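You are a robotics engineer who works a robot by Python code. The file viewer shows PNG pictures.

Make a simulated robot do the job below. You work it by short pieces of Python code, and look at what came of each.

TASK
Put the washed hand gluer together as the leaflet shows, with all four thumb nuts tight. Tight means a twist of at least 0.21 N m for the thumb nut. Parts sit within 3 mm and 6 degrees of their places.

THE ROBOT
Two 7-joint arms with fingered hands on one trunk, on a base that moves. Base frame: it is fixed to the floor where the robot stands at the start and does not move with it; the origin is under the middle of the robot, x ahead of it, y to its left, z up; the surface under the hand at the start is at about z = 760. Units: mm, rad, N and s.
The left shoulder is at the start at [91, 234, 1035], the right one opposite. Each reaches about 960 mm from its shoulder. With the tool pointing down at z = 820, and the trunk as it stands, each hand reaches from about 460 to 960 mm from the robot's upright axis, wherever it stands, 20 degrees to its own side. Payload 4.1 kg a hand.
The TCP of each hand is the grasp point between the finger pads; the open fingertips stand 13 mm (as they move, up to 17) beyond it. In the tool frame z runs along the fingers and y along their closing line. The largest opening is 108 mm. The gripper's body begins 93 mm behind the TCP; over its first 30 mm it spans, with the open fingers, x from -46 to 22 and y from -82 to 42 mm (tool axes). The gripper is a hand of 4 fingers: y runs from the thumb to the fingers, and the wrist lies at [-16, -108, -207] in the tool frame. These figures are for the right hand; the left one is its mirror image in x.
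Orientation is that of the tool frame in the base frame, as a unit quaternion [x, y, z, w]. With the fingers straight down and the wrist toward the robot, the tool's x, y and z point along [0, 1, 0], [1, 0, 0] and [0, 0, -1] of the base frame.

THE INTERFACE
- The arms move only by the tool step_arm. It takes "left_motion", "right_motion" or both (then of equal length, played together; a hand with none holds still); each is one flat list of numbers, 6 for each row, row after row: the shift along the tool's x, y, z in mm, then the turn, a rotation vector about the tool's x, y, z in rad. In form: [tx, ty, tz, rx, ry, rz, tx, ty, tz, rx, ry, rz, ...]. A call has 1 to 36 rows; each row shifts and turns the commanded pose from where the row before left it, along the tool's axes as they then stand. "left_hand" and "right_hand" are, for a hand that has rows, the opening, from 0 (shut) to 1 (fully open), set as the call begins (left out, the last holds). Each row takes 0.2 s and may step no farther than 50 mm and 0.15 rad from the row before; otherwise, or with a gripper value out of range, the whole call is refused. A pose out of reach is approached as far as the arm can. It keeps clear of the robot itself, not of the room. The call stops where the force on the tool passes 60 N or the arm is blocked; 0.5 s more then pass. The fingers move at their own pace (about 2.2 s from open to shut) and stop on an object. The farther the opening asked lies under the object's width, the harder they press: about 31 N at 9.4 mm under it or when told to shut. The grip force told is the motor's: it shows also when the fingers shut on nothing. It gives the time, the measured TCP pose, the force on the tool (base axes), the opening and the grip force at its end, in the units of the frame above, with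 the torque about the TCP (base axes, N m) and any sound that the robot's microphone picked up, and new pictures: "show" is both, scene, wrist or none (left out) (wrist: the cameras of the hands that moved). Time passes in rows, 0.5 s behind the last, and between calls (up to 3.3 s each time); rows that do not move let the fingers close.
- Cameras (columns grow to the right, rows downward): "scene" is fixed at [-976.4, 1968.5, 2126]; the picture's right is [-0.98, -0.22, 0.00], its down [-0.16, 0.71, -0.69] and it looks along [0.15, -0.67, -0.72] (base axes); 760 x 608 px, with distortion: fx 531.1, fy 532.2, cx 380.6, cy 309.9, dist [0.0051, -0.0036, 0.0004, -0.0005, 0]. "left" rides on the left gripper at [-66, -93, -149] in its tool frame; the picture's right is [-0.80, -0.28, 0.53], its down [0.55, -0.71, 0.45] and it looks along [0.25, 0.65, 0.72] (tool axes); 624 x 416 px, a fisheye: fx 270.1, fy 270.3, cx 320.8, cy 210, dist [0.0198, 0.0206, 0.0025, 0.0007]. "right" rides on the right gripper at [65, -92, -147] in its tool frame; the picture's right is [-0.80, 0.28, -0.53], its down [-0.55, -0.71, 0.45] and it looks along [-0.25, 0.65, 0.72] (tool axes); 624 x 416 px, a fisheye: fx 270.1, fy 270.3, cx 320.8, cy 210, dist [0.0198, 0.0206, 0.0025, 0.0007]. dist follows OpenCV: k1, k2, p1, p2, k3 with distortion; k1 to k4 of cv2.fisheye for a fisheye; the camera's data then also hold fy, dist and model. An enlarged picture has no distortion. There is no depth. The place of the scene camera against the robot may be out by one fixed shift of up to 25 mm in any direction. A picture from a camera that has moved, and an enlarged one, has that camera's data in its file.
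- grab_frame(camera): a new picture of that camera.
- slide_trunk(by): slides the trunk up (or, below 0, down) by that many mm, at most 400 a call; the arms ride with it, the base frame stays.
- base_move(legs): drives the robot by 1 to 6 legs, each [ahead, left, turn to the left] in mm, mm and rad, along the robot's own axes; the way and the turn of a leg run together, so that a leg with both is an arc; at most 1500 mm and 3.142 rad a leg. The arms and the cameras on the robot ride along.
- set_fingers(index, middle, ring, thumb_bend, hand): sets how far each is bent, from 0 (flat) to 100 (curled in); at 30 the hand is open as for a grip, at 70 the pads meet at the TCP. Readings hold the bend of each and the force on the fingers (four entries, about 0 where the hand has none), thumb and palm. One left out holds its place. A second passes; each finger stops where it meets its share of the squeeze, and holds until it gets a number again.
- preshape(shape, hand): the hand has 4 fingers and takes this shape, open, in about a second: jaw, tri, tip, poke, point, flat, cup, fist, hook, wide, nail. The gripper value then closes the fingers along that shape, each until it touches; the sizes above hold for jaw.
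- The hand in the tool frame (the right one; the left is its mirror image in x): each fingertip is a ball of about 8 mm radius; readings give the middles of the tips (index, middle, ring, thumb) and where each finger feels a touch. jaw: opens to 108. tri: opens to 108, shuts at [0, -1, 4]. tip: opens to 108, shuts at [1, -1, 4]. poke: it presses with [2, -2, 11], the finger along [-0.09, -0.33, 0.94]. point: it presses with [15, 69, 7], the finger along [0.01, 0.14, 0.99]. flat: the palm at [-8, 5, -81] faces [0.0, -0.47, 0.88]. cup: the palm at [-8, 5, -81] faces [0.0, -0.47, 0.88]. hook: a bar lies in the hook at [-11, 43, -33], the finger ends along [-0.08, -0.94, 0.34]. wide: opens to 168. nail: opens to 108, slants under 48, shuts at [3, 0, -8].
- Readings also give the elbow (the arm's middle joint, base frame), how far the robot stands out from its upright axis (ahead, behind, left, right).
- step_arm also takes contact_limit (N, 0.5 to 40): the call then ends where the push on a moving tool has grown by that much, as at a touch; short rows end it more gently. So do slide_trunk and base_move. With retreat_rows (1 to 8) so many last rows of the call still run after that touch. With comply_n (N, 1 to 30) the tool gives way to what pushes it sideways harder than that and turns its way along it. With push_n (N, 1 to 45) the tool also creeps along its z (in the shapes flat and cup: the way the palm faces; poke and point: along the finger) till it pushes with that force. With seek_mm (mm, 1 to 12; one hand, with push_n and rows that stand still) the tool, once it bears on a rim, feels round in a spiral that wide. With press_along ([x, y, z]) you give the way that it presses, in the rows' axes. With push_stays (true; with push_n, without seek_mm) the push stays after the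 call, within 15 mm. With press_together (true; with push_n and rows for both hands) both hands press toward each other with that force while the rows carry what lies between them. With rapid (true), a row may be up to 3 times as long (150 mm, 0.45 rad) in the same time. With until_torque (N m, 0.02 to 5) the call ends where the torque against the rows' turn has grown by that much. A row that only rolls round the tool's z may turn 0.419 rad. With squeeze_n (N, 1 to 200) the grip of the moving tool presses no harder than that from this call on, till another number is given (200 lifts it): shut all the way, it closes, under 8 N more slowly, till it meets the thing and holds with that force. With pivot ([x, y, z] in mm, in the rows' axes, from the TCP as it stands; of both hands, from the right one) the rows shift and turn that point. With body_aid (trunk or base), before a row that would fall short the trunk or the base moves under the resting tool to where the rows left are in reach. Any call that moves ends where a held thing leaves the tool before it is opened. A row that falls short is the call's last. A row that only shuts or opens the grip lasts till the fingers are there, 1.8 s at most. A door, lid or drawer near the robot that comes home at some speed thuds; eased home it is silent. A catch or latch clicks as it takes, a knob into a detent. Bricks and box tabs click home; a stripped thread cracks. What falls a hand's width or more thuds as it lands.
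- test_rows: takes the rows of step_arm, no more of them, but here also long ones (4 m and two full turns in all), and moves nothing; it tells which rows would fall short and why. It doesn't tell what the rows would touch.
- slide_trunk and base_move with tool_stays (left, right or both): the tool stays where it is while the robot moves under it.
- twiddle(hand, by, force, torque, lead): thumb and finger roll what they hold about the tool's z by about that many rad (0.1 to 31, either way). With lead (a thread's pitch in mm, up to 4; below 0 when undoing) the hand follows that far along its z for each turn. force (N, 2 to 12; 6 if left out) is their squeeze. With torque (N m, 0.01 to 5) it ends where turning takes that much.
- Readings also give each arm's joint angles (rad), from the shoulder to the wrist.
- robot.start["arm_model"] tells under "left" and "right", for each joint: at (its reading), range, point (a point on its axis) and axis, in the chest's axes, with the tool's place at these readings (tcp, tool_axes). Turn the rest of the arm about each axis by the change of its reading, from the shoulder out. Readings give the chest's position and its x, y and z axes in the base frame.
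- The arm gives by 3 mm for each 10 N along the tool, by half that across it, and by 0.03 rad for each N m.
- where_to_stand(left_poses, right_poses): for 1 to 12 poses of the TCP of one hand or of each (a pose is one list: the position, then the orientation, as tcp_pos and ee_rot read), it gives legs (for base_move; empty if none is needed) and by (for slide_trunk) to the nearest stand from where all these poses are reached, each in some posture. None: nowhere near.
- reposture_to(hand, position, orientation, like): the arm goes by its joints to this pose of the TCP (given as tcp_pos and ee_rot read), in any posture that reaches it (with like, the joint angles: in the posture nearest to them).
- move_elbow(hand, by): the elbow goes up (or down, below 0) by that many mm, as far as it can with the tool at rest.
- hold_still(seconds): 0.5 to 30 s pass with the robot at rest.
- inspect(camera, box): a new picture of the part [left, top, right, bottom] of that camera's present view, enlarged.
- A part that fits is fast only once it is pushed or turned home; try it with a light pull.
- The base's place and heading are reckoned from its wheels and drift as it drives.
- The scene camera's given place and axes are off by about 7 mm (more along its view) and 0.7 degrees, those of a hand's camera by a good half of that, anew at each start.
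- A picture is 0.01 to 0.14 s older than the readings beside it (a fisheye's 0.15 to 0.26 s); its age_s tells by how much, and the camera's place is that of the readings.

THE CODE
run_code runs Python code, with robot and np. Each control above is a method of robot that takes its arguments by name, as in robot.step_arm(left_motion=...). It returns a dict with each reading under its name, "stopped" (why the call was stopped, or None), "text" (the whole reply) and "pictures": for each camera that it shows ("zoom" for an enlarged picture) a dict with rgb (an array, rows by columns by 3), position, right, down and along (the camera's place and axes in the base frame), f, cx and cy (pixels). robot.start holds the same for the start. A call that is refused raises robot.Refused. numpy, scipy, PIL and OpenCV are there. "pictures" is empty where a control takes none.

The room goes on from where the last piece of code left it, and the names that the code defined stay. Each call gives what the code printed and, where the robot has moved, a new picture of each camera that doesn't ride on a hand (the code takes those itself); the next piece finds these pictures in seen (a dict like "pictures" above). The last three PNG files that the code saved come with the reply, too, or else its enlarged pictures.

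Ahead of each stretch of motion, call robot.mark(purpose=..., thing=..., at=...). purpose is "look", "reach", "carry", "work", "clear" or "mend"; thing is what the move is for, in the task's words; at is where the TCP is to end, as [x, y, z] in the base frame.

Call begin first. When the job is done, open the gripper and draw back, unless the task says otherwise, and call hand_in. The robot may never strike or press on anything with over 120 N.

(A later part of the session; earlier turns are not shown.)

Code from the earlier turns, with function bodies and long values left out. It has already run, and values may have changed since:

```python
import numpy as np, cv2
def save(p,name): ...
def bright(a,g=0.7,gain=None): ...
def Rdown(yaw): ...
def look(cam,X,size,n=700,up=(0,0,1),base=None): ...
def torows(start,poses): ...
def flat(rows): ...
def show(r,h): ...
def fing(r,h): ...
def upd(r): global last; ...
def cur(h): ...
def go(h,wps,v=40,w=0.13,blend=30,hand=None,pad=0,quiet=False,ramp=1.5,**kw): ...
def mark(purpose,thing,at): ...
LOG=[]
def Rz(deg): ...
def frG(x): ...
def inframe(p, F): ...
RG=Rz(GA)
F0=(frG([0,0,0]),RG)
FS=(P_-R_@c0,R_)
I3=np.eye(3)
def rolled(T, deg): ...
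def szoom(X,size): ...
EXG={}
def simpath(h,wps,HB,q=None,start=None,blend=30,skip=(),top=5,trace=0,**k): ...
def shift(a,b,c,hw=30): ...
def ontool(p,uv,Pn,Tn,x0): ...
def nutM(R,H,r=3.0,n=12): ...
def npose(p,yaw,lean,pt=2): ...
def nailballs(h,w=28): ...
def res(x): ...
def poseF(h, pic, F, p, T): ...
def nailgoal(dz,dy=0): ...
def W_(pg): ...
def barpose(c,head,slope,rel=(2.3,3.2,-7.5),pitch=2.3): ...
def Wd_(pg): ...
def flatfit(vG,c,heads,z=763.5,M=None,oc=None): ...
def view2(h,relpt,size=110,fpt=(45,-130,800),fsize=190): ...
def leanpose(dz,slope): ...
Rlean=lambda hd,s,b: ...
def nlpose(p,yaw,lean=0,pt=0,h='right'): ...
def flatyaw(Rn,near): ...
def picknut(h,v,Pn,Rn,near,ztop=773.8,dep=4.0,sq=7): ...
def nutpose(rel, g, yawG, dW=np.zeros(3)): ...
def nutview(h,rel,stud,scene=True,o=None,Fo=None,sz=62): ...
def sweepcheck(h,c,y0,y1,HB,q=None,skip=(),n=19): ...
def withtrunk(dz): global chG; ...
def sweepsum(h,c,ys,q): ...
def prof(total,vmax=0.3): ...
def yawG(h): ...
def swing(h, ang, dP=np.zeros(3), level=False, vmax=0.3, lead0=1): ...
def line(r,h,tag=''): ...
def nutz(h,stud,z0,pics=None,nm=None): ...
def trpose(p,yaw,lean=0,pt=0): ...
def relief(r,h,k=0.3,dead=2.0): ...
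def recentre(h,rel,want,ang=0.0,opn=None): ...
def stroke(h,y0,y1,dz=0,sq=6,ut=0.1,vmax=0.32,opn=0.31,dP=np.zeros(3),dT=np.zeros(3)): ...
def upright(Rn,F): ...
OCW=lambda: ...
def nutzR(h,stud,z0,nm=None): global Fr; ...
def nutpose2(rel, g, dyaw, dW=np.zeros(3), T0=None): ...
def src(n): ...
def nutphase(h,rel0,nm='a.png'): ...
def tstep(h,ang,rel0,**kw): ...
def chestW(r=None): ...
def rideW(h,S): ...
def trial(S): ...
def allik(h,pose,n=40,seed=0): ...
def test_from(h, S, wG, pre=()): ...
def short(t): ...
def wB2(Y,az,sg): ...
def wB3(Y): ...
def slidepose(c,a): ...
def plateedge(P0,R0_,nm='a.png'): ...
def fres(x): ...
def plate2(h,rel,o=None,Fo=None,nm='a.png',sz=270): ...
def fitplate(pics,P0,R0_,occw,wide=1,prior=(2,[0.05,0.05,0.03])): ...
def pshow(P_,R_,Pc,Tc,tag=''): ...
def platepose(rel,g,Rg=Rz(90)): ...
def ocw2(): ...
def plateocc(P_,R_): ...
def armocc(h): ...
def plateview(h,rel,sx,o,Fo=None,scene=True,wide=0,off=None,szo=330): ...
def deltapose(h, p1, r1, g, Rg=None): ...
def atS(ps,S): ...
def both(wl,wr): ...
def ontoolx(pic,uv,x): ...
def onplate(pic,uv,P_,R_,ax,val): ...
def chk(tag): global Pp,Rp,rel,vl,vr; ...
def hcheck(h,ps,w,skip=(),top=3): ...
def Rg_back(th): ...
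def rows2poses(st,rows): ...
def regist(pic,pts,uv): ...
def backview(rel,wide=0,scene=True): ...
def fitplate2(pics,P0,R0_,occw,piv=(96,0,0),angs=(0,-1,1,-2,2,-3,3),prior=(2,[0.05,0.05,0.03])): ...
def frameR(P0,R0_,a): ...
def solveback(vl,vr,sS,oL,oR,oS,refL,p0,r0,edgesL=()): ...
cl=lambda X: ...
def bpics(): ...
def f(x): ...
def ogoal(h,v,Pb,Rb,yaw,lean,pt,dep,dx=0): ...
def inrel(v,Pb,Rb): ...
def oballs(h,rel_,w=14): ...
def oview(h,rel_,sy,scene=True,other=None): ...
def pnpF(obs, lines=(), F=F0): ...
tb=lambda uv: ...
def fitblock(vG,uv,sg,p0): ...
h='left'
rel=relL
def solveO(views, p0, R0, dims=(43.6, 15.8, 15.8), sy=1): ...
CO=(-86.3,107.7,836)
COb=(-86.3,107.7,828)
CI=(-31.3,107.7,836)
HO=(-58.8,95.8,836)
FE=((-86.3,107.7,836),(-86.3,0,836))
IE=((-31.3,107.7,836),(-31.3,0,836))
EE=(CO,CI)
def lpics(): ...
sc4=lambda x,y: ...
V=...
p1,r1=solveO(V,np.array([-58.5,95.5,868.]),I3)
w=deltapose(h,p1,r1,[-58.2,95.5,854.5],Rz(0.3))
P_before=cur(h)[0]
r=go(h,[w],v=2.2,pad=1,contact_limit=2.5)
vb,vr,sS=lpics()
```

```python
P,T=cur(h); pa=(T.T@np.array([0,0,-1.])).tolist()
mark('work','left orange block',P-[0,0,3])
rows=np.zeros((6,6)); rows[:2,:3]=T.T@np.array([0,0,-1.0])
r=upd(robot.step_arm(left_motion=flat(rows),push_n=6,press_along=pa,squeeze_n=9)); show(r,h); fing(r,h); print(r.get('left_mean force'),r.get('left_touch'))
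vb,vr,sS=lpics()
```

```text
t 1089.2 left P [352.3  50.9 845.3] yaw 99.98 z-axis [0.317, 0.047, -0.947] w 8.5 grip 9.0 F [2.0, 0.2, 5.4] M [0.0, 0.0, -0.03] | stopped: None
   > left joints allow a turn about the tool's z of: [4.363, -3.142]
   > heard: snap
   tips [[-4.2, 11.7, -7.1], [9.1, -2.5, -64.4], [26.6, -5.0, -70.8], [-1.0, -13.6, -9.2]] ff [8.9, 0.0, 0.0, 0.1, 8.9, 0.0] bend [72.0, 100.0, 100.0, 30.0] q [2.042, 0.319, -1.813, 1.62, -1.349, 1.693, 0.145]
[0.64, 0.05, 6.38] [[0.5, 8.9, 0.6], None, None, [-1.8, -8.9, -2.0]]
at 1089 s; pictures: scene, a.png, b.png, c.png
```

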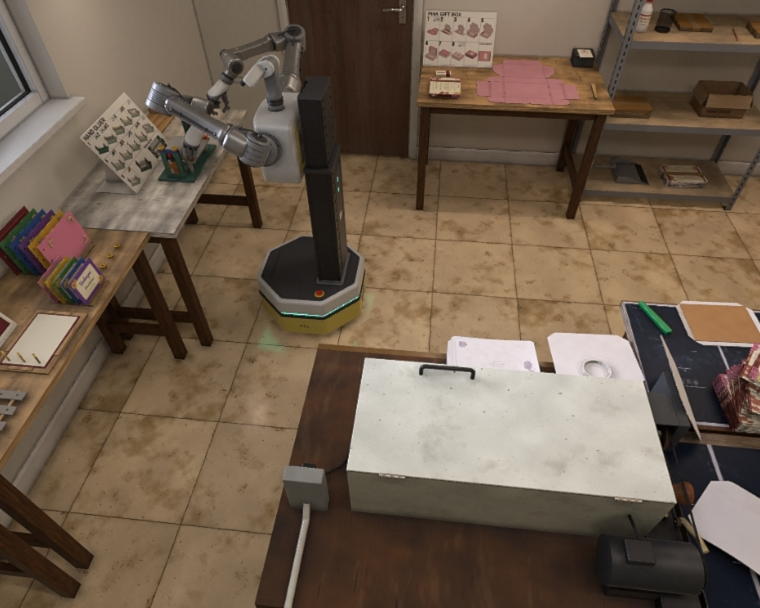

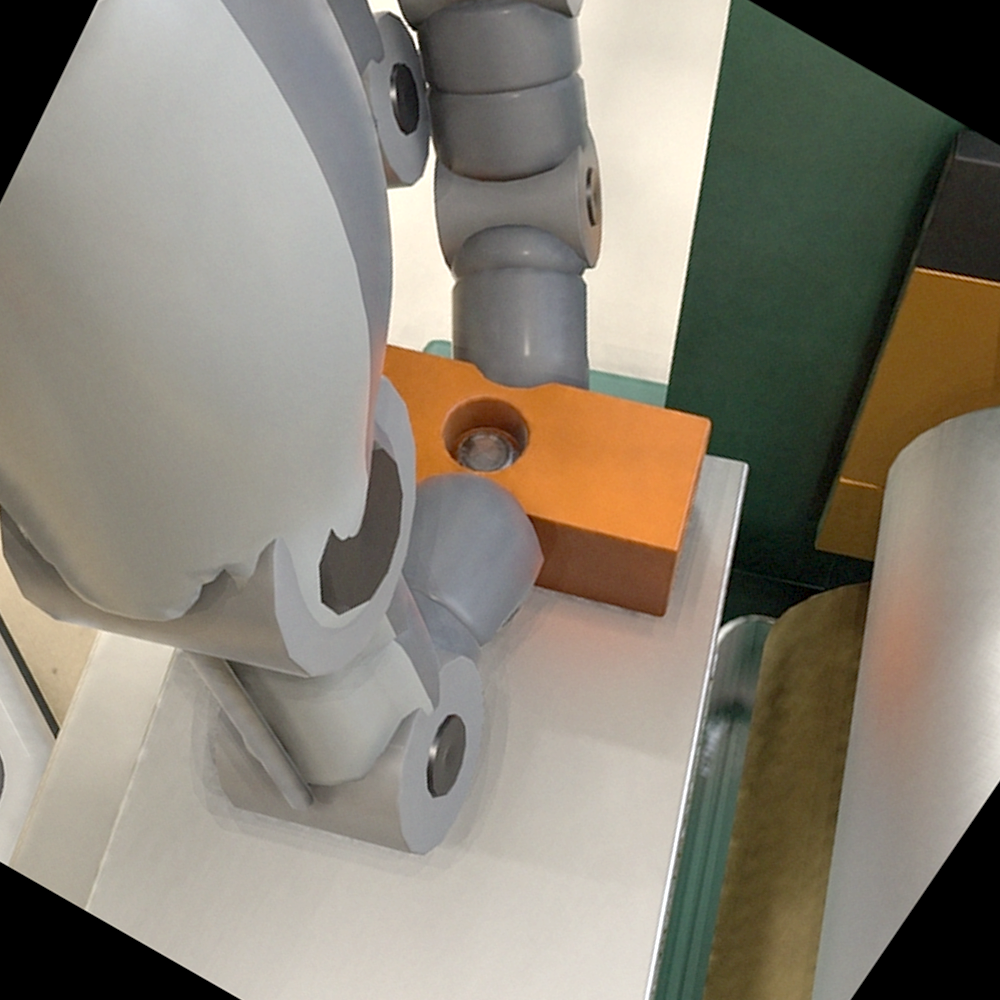

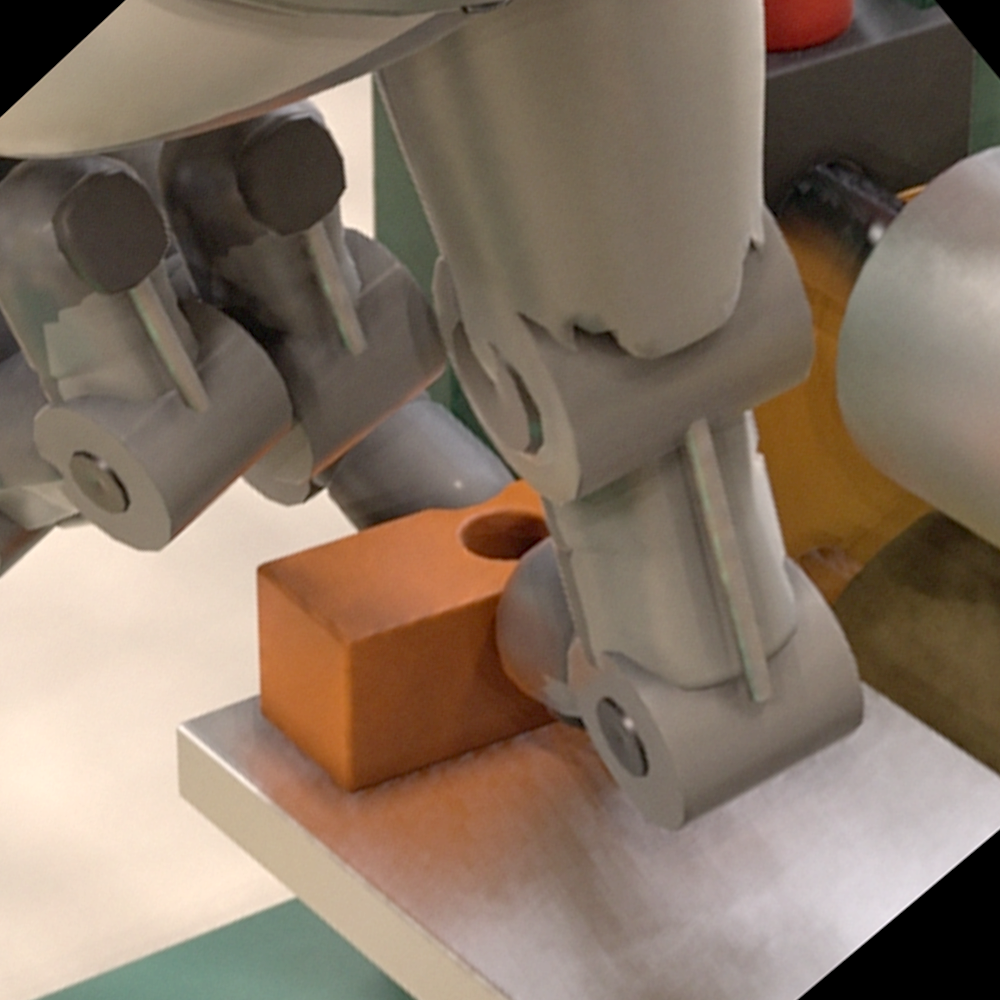

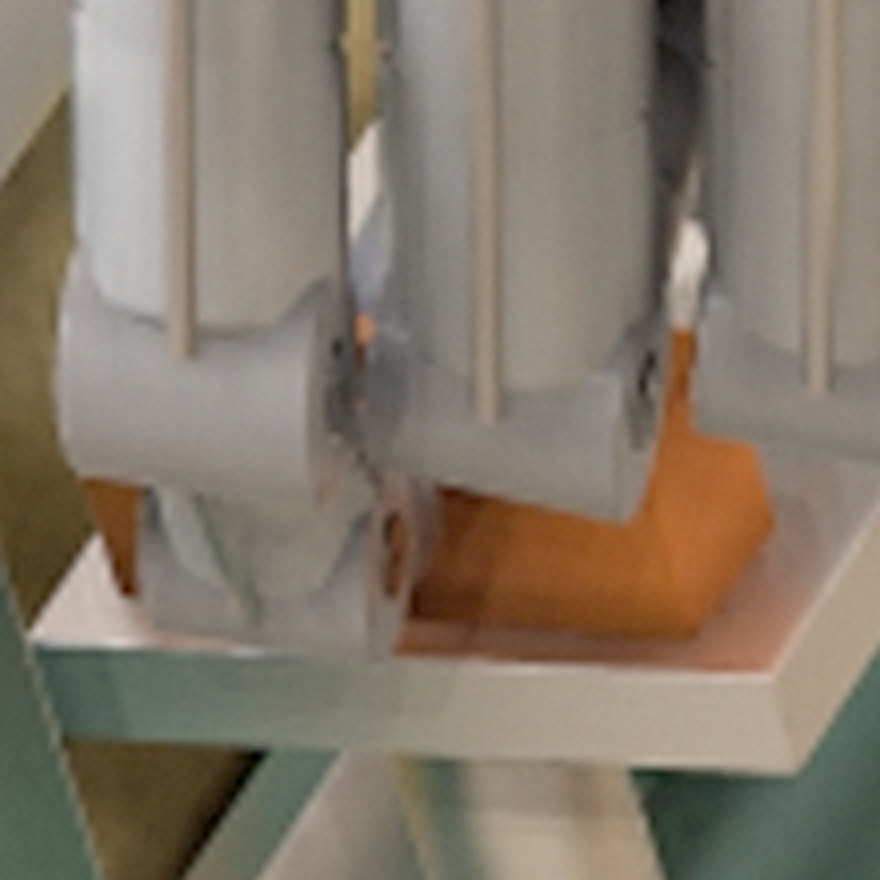

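```python
V=[(inframe(vr,F0),[(CO,(179,726)),(COb,(180,793))],[FE+((505,997),)],[((-1,1,0),(258,568)),((-1,-1,0),(349,644)),((-1,-1,-1),(351,792)),((-1,1,-1),(262,714)),((0,0,0),(508,535))],0.7),
   (inframe(vb,F0),[(CI,(747,462))],[IE+((647,997),),FE+((86,908),)],[((1,1,0),(711,420)),((1,-1,0),(678,551)),((1,-1,-1),(665,615)),((0,0,0),(486,434))],1),
   (inframe(sS,FS),[(CO,sc4(776,676)),(COb,sc4(797,772)),(CI,sc4(28,642))],[],[((-1,1,-1),sc4(698,636)),((-1,-1,-1),sc4(776,522)),((1,1,-1),sc4(128,598))],2.5)]
p1,r1=solveO(V,np.array([-58.5,95.5,852.]),I3)
for e in LOG:
    for hh in ('left','right'):
        f_=e.get(hh+'_wrist_force')
        if f_ is None: continue
        st=e.get('stopped')
        if (f_[2]>2.0 or st) and e['t']<700 and (e[hh+'_finger_force']>2):
            print(e['t'],hh[0],np.round(e[hh+'_tcp_pos']).astype(int).tolist(),e[hh+'_width'],f_,(st or '')[:40])
```

```text
res [ 0.2 -3.4  1.7  0.6 -1.  -0.5 -1.8  0.  -0.2  0.   1.6 -0.7 -0.4  0.2  1.2  0.3  0.1 -2.3  0.2  0.3 -1.8  0.7 -0.1 -0.4  2.   0.6  0.2 -5.4  0.5 -0.2  2.
  2.4 -2.9  0.3  0.5  3.8 -0.5 -2.6 -0.2]
cam shifts [[1.3, 1.8, -2.2], [-1.3, -1.2, -0.2], [-0.6, -0.7, -0.4]]
block [-58.3   95.18 852.22] tilt [ 0.2 -0.2] yaw -1.8 foot-pin [  0.44  -0.57 -12.58]
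9.0 l [377, 175, 780] 20.4 [-0.6, 0.0, 4.6] 
24.1 l [347, 310, 781] 19.9 [0.3, 1.8, 3.8] 
28.1 l [347, 310, 781] 19.9 [1.5, 0.6, 4.7] 
30.0 l [347, 310, 781] 19.9 [1.1, 0.9, 4.2] 
34.7 l [347, 310, 781] 19.9 [-0.4, 0.0, 6.4] 
36.4 l [348, 309, 782] 19.6 [-0.5, 0.3, 2.6] stopped in row 6 (right hand): the force
36.4 r [418, -29, 797] 53.8 [0.1, 0.4, -2.0] stopped in row 6 (right hand): the force
37.7 l [348, 310, 782] 19.5 [-0.7, -0.9, 3.0] 
73.7 r [444, -171, 898] 17.8 [1.6, 3.1, 0.7] stopped in row 6 (right hand): the force
78.9 r [458, -362, 774] 17.8 [-0.4, 0.5, -0.6] stopped in row 6 (right hand): the force
122.1 l [389, 241, 977] 19.3 [0.0, 0.2, -2.2] stopped in row 9 (right hand): the force
122.1 r [420, -42, 819] 37.7 [0.5, -0.5, -9.4] stopped in row 9 (right hand): the force
132.9 l [404, 98, 932] 19.3 [0.3, -2.7, -0.6] stopped in row 3 (left hand): the force 
139.6 l [405, 95, 850] 19.3 [-1.0, 1.9, 4.3] 
168.2 r [389, -328, 786] 25.5 [0.5, -0.3, 0.3] stopped in row 6 (right hand): the force
193.2 r [434, -172, 848] 18.9 [0.1, -2.4, 0.4] stopped in row 16 (right hand): the forc
244.4 r [439, -174, 882] 20.8 [-0.7, 0.0, -0.3] stopped in row 14 (right hand): the forc
266.7 r [524, -334, 774] 25.2 [0.4, -0.7, -0.4] stopped in row 5 (right hand): the force
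349.2 r [655, -486, 774] 18.1 [1.0, 0.2, 2.2] 
350.6 r [655, -486, 786] 6.3 [-0.8, 0.5, -0.5] stopped in row 5 (right hand): the held 
362.1 r [654, -486, 760] 15.1 [1.2, -0.3, 2.7] 
373.4 r [406, 92, 932] 0.1 [-0.1, 0.6, 0.1] stopped in row 29 (right hand): the held
422.3 r [802, 53, 773] 23.0 [0.7, -0.2, 2.9] 
429.9 r [600, -292, 773] 21.1 [0.5, 0.4, -0.1] stopped in row 5 (right hand): the force
444.7 r [467, -260, 761] 16.0 [0.0, -0.6, 3.6] 
448.4 r [537, -186, 776] 10.4 [3.2, -7.9, -0.1] stopped in row 16 (right hand): the held
457.5 r [538, -187, 771] 11.2 [2.4, -9.1, 2.7] 
464.9 r [533, -185, 760] 15.2 [0.1, 2.0, 2.4] 
466.3 r [532, -187, 775] 8.5 [-0.4, 0.7, -0.7] stopped in row 5 (right hand): the held 
475.5 r [531, -214, 760] 16.2 [0.6, -1.2, 2.2] 
479.3 r [533, -174, 773] 15.7 [-0.4, 0.6, -1.6] stopped in row 5 (right hand): the force
492.6 r [435, -160, 901] 10.1 [0.3, 4.7, -2.0] stopped in row 9 (right hand): the force
510.6 r [465, -159, 914] 22.9 [0.1, -1.7, 0.3] stopped in row 4 (right hand): the force
595.7 r [466, -160, 910] 21.7 [-1.5, 0.1, -0.3] stopped in row 8 (right hand): the torqu
632.8 r [410, -167, 929] 18.4 [1.5, 0.3, 1.5] stopped in row 9 (right hand): the force
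660.6 r [402, -163, 922] 18.7 [-4.7, 7.7, 0.8] stopped in row 6 (right hand): the torqu
at 1089 s; pictures: none, as the robot has not moved
```

```python
for e in LOG:
    if 30<e['t']<48 or 900<e['t']<1012:
        s=''
        for hh in ('left','right'):
            if e[hh+'_finger_force']>2: s+=' %s %s w%.0f F%s'%(hh[0],np.round(e[hh+'_tcp_pos']).astype(int).tolist(),e[hh+'_width'],e.get(hh+'_mean force',e[hh+'_wrist_force']))
        print(e['t'],s,(e.get('stopped') or '')[15:75])
```

```text
34.7  l [347, 310, 781] w20 F[-0.4, 0.0, 6.4] r [421, -27, 808] w54 F[0.2, 0.4, -2.5] 
36.4  l [348, 309, 782] w20 F[-0.5, 0.3, 2.6] r [418, -29, 797] w54 F[0.1, 0.4, -2.0] 6 (right hand): the force on the tool changed by as much as 
37.7  l [348, 310, 782] w20 F[0.11, -0.4, 3.34] 
39.6  8 (left hand): the held thing left the tool; the commanded p
40.5  
43.4  
45.1  
46.7  l [319, 267, 775] w20 F[-0.11, 0.1, 0.18] 
47.6  l [319, 267, 775] w20 F[0.7, 0.4, 0.0] 
902.9  l [373, 100, 921] w16 F[-8.36, -2.14, 0.07] 
905.2  l [374, 102, 921] w17 F[-2.69, -0.32, -0.06] 
908.4  l [374, 101, 921] w15 F[1.7, -1.1, 2.6] 12 (left hand): the torque grew by the amount asked; the com
909.9  l [372, 103, 920] w16 F[-5.35, 3.01, 1.24] 
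911.4  l [373, 102, 922] w15 F[-0.9, -0.63, -0.27] 
912.9  l [374, 102, 922] w17 F[2.77, 1.12, -1.4] 
914.2  l [372, 103, 922] w16 F[-5.99, 5.86, 1.71] 
915.7  l [371, 104, 922] w15 F[-5.36, 8.04, 1.88] 
917.2  l [371, 106, 922] w14 F[-4.4, 9.95, -0.04] 
917.7  l [371, 106, 922] w13 F[-4.51, 10.75, -0.15] 
918.2  l [372, 105, 922] w14 F[-4.14, 10.2, -0.02] 
925.1  
926.6  
931.1  l [436, 107, 922] w19 F[-2.81, -2.23, 0.14] 
932.8  l [436, 107, 922] w19 F[-2.47, -3.89, -0.24] 
934.5  l [435, 109, 922] w19 F[-3.85, -4.93, 0.03] 
936.2  l [434, 109, 922] w20 F[-3.33, -2.66, 0.01] 
941.2  
942.1  
943.9  6 (right hand): the force on the tool changed by as much as 
945.2  r [539, -482, 773] w53 F[-0.21, 0.5, 1.4] 
950.3  r [357, -319, 778] w40 F[5.7, -2.1, 17.2] 
952.2  
953.9  
955.4  
956.7  
959.5  
963.7  
965.1  
966.8  6 (right hand): the force on the tool changed by as much as 
970.1  r [314, -369, 766] w5 F[-0.84, 0.12, 0.02] 
972.0  r [313, -370, 776] w5 F[-0.24, 0.03, -2.4] 
978.0  r [333, -33, 872] w5 F[0.1, -0.6, -2.5] 
979.7  r [334, -37, 862] w5 F[-0.4, -0.1, -2.7] 
981.7  r [336, -36, 856] w5 F[0.5, -0.1, -3.1] 7 (right hand): the force on the tool changed by as much as 
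984.0  r [335, -37, 836] w6 F[-0.1, 0.0, -2.5] 
985.5  r [335, -37, 836] w6 F[-0.2, 0.0, -1.4] 5 (right hand): the force on the tool changed by as much as 
989.8  
990.9  
992.9  7 (left hand): the force on the tool changed by as much as w
994.2  l [443, 315, 776] w52 F[-0.19, 0.38, 1.64] 
997.9  l [228, 285, 777] w42 F[3.5, 0.5, 8.6] 
999.7  
1003.1  
1004.2  
1005.8  
1007.1  
1009.0  
1011.0  l [334, 308, 778] w54 F[-0.35, 0.11, 0.09]
at 1089 s; pictures: none, as the robot has not moved
```

```python
h='left'; P,T=cur(h)
EXG['orangeL']=(np.array([-58.3,95.4,844.]),np.eye(3),np.array([22,8,8.]))
def tippose(g,yaw,lean):
    T_=RG@rolled(Rdown(yaw),lean); return frG(g)-T_@np.array([-2,0,0.]),T_
for lean in (0,-6,-12):
    ps=tippose([58.8,20,836],88,lean); print(lean,np.round(RG.T@ps[1][:,2],2),hcheck(h,ps,2,('plateL',),4))
wl=[(P+RG@[-2,0,30],T),tippose([-60,50,905],90,10),tippose([50,22,905],88,-4),tippose([58.8,20,850],88,-6)]
q=simpath(h,wl,nailballs(h,22),skip=('orangeL','plateR','pin-1+1'),blend=30)
print(short(robot.test_rows(left_motion=flat(torows(cur(h),wl+[tippose([58.8,20,833],88,-6)])))['text']))
wo=[tippose([60,20,900],88,-6),tippose([20,60,1000],70,0),tippose([-110,120,1010],35,5)]
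simpath(h,wo,nailballs(h,60),q=q,start=wl[-1],blend=50)
print(short(robot.test_rows(left_motion=flat(torows(cur(h),wl+wo)))['text']))
```

```text
0 [ 0.  0. -1.] [(4.8, 'steel', 25), (32.6, 'pin+1+1', 4), (57.0, 'nLB', 44), (57.1, 'nRB', 54)]
-6 [-0.1   0.   -0.99] [(9.2, 'steel', 25), (32.4, 'pin+1+1', 4), (57.8, 'nLB', 44), (58.1, 'nRB', 54)]
-12 [-0.21  0.01 -0.98] [(14.1, 'steel', 25), (32.1, 'pin+1+1', 4), (59.0, 'nLB', 44), (60.2, 'nRB', 54)]
clear [(9.1, 'post-1+1', 3, [-58, 95, 841]), (10.1, 'barL', 3, [-60, 83, 879]), (11.9, 'nLF', 3, [-60, 78, 883]), (13.8, 'plateL', 0, [57, 20, 850]), (15.7, 'steel', 25, [57, 20, 850])] margin 0.04 err 0.0 [ 1.91  0.01 -1.84  0.59 -1.28  1.95 -0.84]
every row is in reach
clear [(13.8, 'plateL', 0, [57, 20, 850]), (15.7, 'steel', 25, [57, 20, 850]), (20.9, 'pin+1+1', 3, [57, 20, 850]), (34.0, 'nLB', 3, [50, 28, 916]), (40.9, 'barL', 3, [54, 24, 901])] margin 0.00 err 0.2 [ 2.25  0.75 -1.54  1.96 -1.45  1.64 -0.9 ]
every row is in reach
at 1089 s; pictures: scene
```

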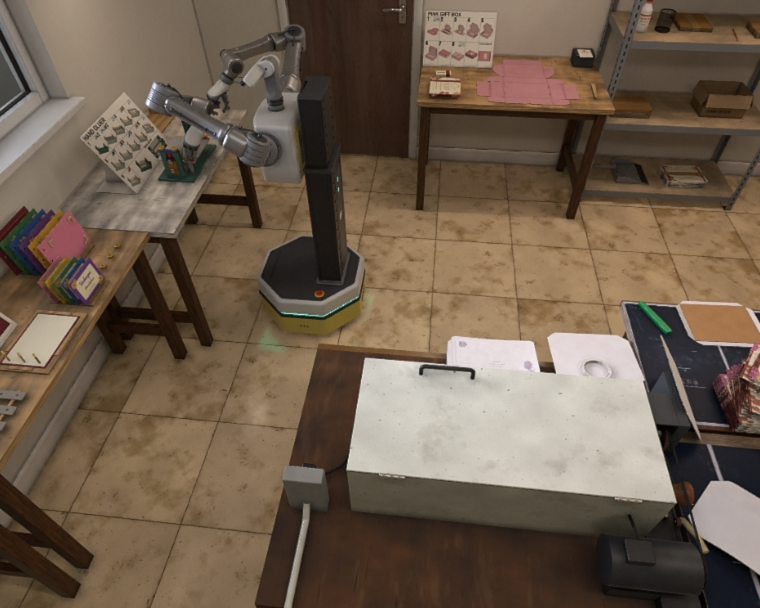

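```python
wl=[(P+RG@[-2,0,32],T),tippose([-58,50,905],85,10),tippose([50,22,905],72,-4),tippose([58.8,20,862],70,-6)]
print(hcheck(h,tippose([58.8,20,836],70,-6),2,('plateL',),3))
q=simpath(h,wl,nailballs(h,22),skip=('orangeL','plateR','pin-1+1'),blend=30)
print(short(robot.test_rows(left_motion=flat(torows(cur(h),wl+[tippose([58.8,20,833],70,-6)])))['text']))
mark('clear','left orange block',wl[0][0])
rows=np.zeros((3,6)); rows[0,:3]=T.T@np.array([0,0,2.2])
r=upd(robot.step_arm(left_motion=flat(rows),left_hand=0.21)); show(r,h); fing(r,h)
assert r['left_width']>19 and not r['stopped']
P,T=cur(h); wl[0]=(P+RG@[-2,0,32],T)
mark('reach','back plate',tippose([58.8,20,836],70,-6)[0])
r=go(h,wl,v=20,w=0.08,blend=30,ramp=3,pad=1)
vr=look('right',frG([-20,20,850]),300,1000); save(bright(vr['rgb']),'a.png')
vl=look('left',frG([58.8,20,836]),200,1000); save(bright(vl['rgb']),'b.png')
```

```text
[(10.8, 'steel', 29), (36.5, 'pin+1+1', 3), (54.2, 'nLB', 44)]
clear [(8.8, 'barL', 3, [-60, 83, 880]), (9.1, 'post-1+1', 3, [-58, 95, 841]), (9.7, 'nLF', 3, [-60, 78, 884]), (19.7, 'steel', 37, [56, 21, 866]), (21.2, 'stud-1+1', 3, [-59, 85, 878])] margin 0.15 err 0.0 [ 1.96  0.1  -1.8   0.82 -1.39  1.83 -1.  ]
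every row is in reach
t 1090.3 left P [354.3  52.4 845.1] yaw 100.08 z-axis [0.315, 0.045, -0.948] w 23.3 grip 0.1 F [-0.6, -0.9, 0.3] M [-0.03, -0.02, -0.01] | stopped: None
   > left joints allow a turn about the tool's z of: [4.363, -3.316]
   > heard: pop
   tips [[-1.6, 19.3, -7.8], [8.7, -4.5, -57.2], [26.3, -6.5, -64.5], [0.4, -20.5, -8.8]] ff [0.0, 0.1, 0.1, 0.0, 0.0, 0.0] bend [70.0, 97.0, 98.0, 29.0] q [2.042, 0.321, -1.813, 1.618, -1.349, 1.693, 0.143]
t 1093.6 left P [472.6 -11.6 867. ] yaw 75.90 z-axis [-0.095, 0.03, -0.995] w 24.3 grip 0.0 F [0.5, -0.6, -0.4] M [-0.01, -0.04, 0.02] | stopped: None
   > left joints allow a turn about the tool's z of: [2.094, -0.524]
   rows 16 err [-1.39 -1.21  0.26] [ 4.7 -6.5 -4.1]
at 1094 s; pictures: scene, a.png, b.png
```

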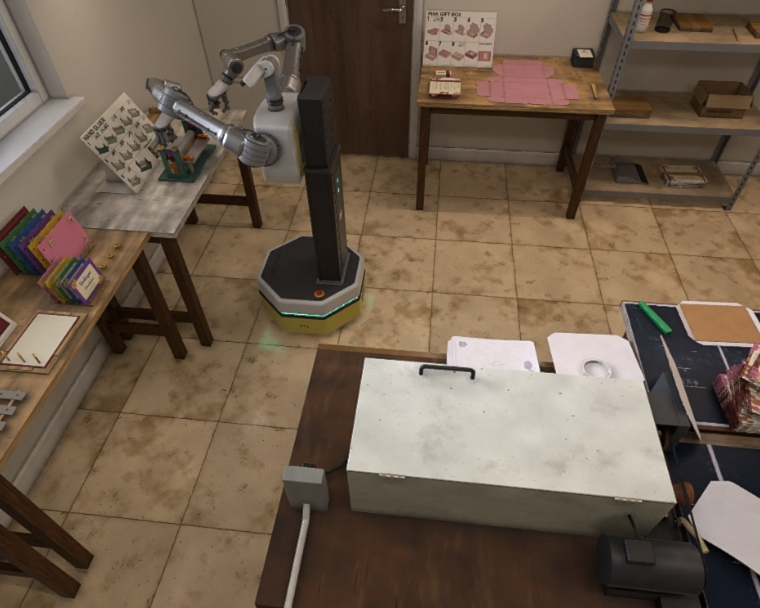

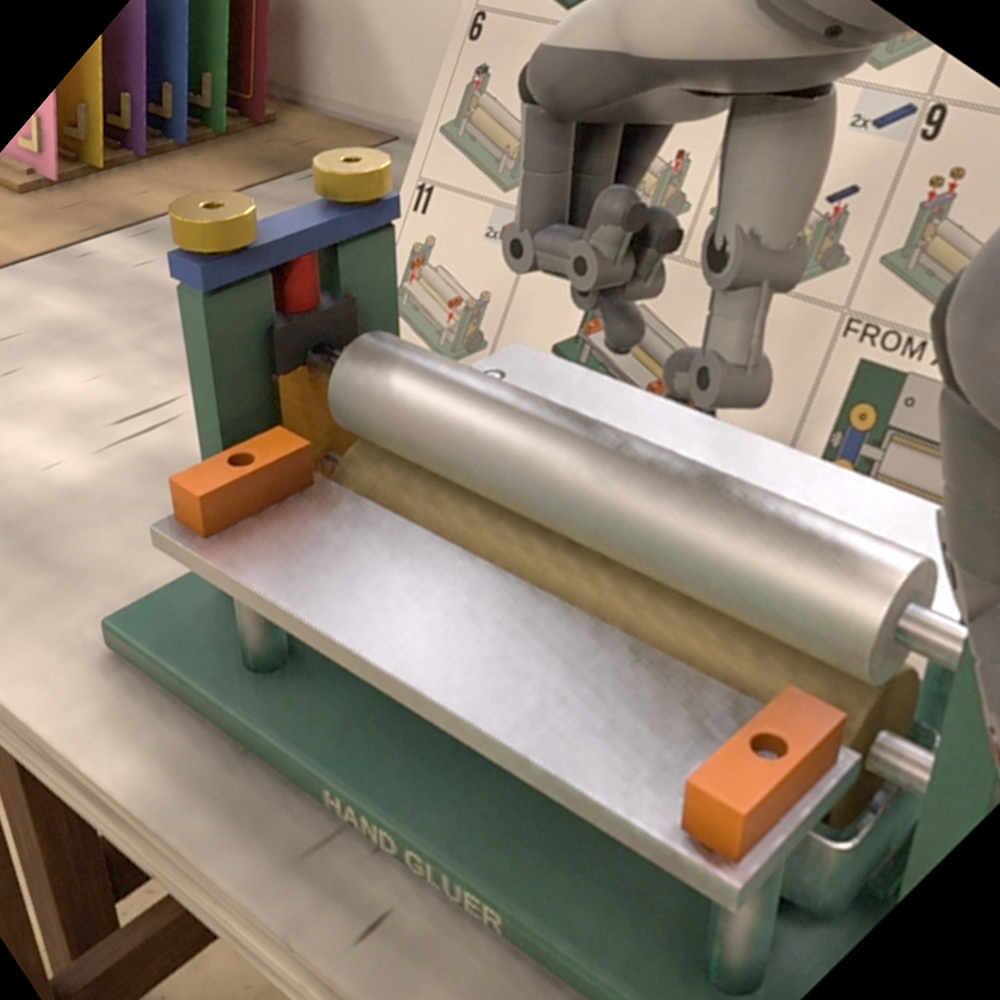

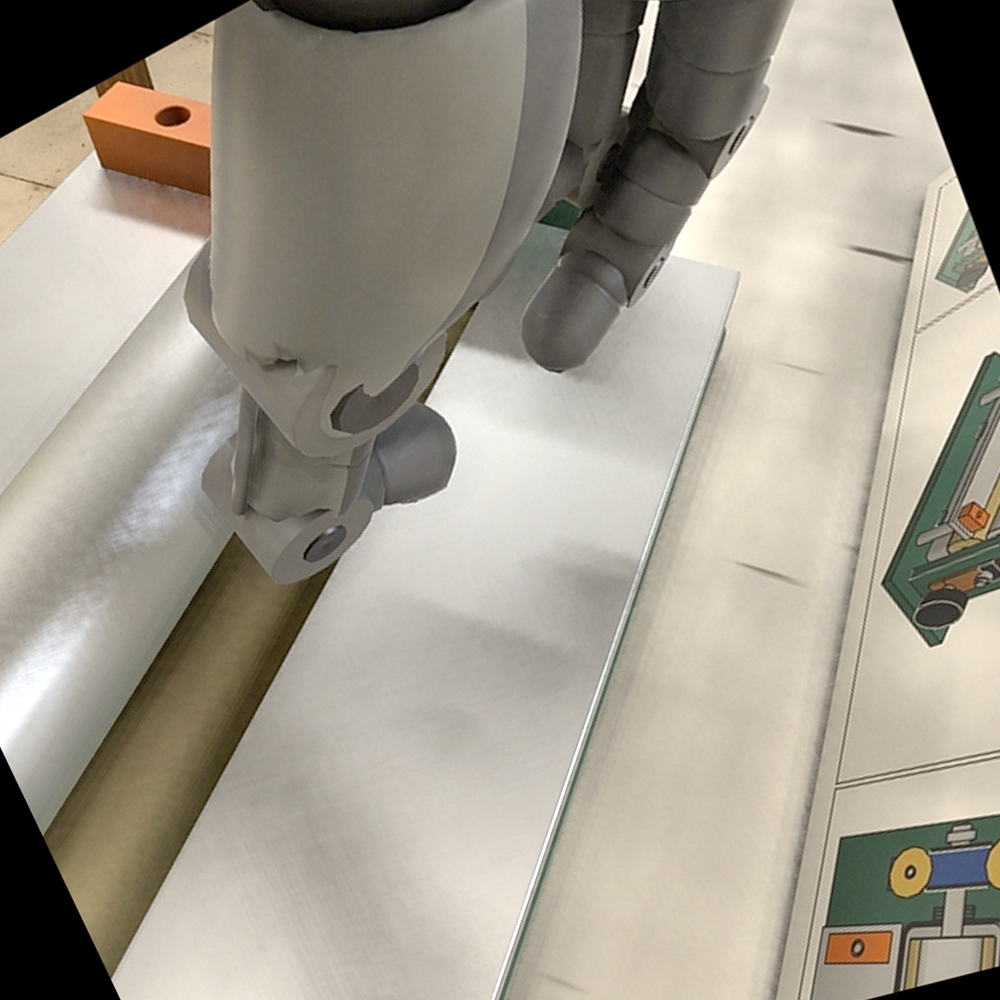

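```python
w=tippose([58.8,20,837],70,-6)
mark('work','back plate',w[0])
r=go(h,[w],v=4,hand=0.0,contact_limit=3); fing(r,h)
P,T=cur(h); pa=(T.T@np.array([0,0,-1.])).tolist()
r=upd(robot.step_arm(left_motion=[0]*(6*6),push_n=13,press_along=pa)); show(r,h); fing(r,h); print(r.get('left_mean force'),r.get('left_touch'))
vr=look('right',frG([-20,20,850]),300,1000); save(bright(vr['rgb']),'a.png')
vl=look('left',frG([58.8,20,836]),200,1000); save(bright(vl['rgb']),'b.png')
```

```text
t 1095.7 left P [475.4 -10.3 842.8] yaw 76.49 z-axis [-0.107, 0.029, -0.994] w 0.0 grip 9.4 F [-0.2, 0.4, 2.7] M [0.02, -0.03, -0.01] | stopped: None
   > left joints allow a turn about the tool's z of: [2.094, -0.524]
   rows 8 err [1.32 0.07 1.06] [4.7 5.5 6.2]
   tips [[-4.8, 5.0, -7.9], [8.7, -4.5, -59.0], [27.3, -6.9, -68.0], [-2.3, -5.8, -8.6]] ff [0.0, 0.1, 0.0, 0.1, 0.0, 0.0] bend [74.0, 98.0, 100.0, 29.0] q [1.951, 0.093, -1.838, 0.845, -1.363, 1.789, -0.962]
t 1097.5 left P [474.8  -9.6 840.6] yaw 76.60 z-axis [-0.103, 0.028, -0.994] w 0.0 grip 9.0 F [-2.4, 3.4, 13.5] M [0.01, -0.08, 0.04] | stopped: None
   > left joints allow a turn about the tool's z of: [2.094, -0.524]
   tips [[-4.2, 5.4, -8.8], [8.6, -2.4, -63.9], [27.1, -4.8, -71.0], [-2.9, -5.8, -10.0]] ff [20.5, 0.0, 0.0, 0.1, 0.0, 0.1] bend [75.0, 100.0, 100.0, 29.0] q [1.948, 0.091, -1.84, 0.843, -1.367, 1.787, -0.958]
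[-1.03, 1.57, 10.86] [[-6.0, 0.4, -5.6], None, None, None]
at 1098 s; pictures: scene, a.png, b.png
```

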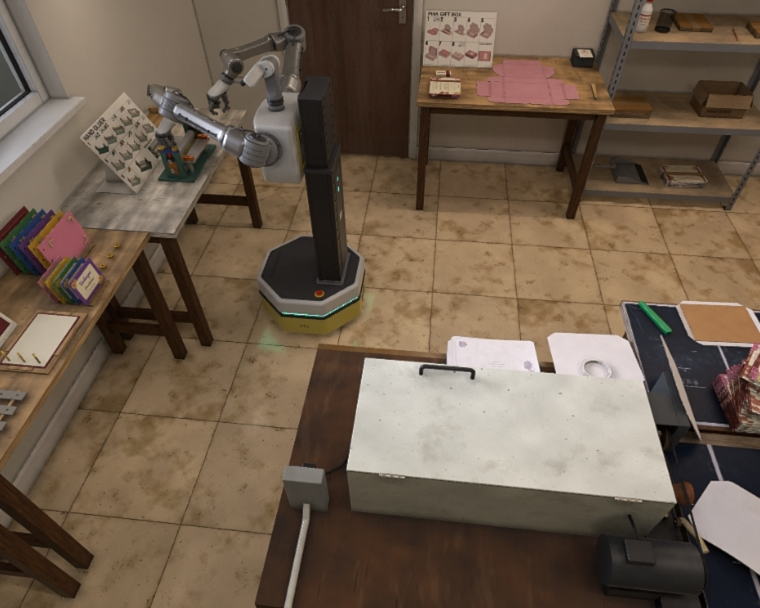

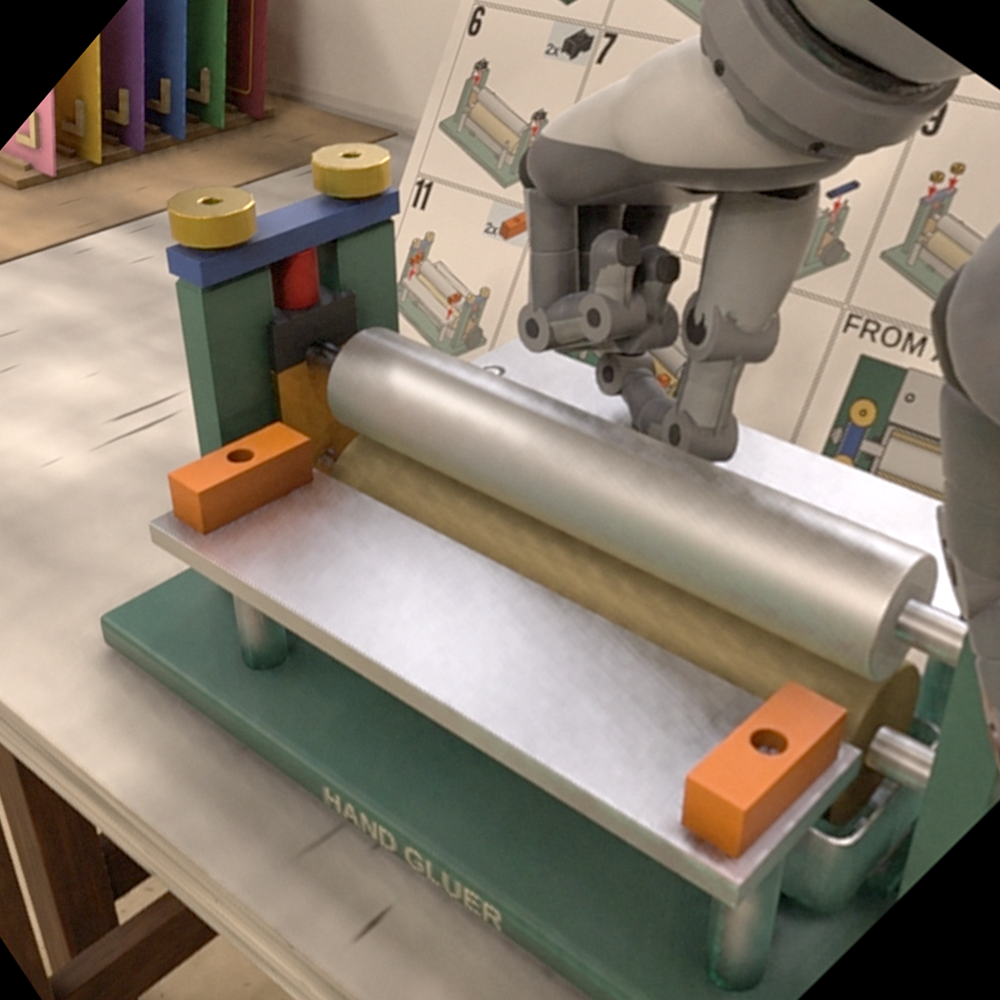

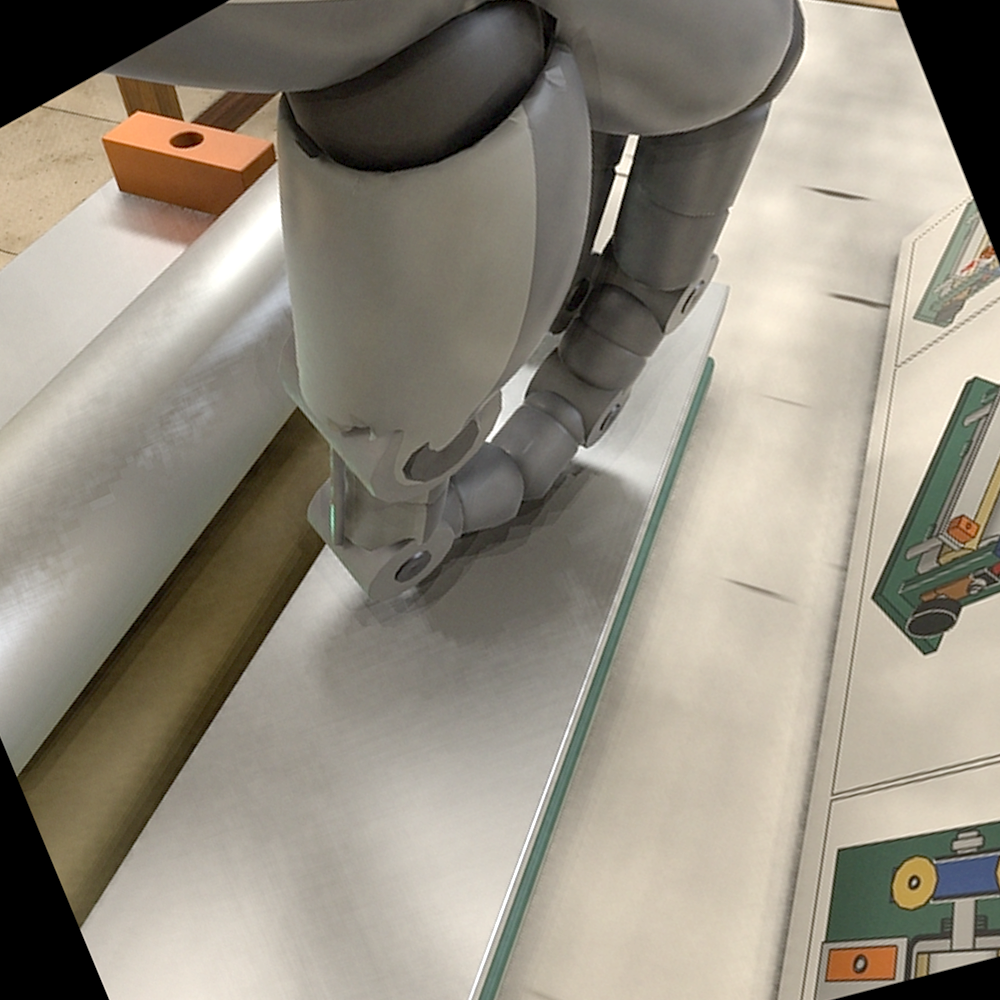

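```python
def tippose(g,yaw,lean):
    T_=RG@rolled(Rdown(yaw),lean); return frG(g)-T_@np.array([-3.7,0.3,1.5]),T_
P,T=cur(h)
gp=[-67.5,95.6,852]
for yw,ln in ((70,12),(80,12),(85,15)): print(yw,ln,hcheck(h,tippose(gp,yw,ln),2,('orangeL','plateR','pin-1+1'),3))
wl=[(P+RG@[-1,0,30],T),tippose([45,25,902],72,-3),tippose([-60,60,902],80,10),tippose([gp[0],gp[1],866],82,13)]
simpath(h,wl,nailballs(h,2),skip=('plateL',),blend=30)
print(short(robot.test_rows(left_motion=flat(torows(cur(h),wl+[tippose(gp,82,13)])))['text']))
mark('mend','left orange block',tippose(gp,82,13)[0])
r=go(h,wl,v=20,w=0.08,blend=30,ramp=3,pad=1)
vb,vr,sS=lpics()
```

```text
70 12 [(5.0, 'barL', 6), (5.5, 'post-1+1', 6), (9.0, 'nLF', 7)]
80 12 [(12.3, 'barL', 6), (12.9, 'post-1+1', 6), (16.0, 'nLF', 7)]
85 15 [(17.3, 'post-1+1', 3), (18.1, 'barL', 6), (21.8, 'nLF', 6)]
clear [(10.5, 'nLF', 6, [-68, 78, 885]), (11.5, 'steel', 29, [58, 21, 836]), (12.1, 'barL', 4, [-69, 85, 877]), (14.4, 'post-1+1', 4, [-70, 89, 873]), (14.7, 'orangeL', 0, [-71, 96, 867])] margin 0.18 err 0.0 [ 2.1   0.38 -1.79  1.69 -1.35  1.67 -0.08]
every row is in reach
t 1101.2 left P [337.5  49.9 867.2] yaw 87.94 z-axis [0.22, -0.016, -0.975] w 0.0 grip 9.5 F [0.5, 0.0, -0.9] M [0.03, -0.03, 0.0] | stopped: None
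   > left joints allow a turn about the tool's z of: [4.363, -5.411]
   rows 16 err [-0.82 -0.69 -3.96] [-8.4  4.6 -3.4]
at 1101 s; pictures: scene, a.png, b.png, c.png
```

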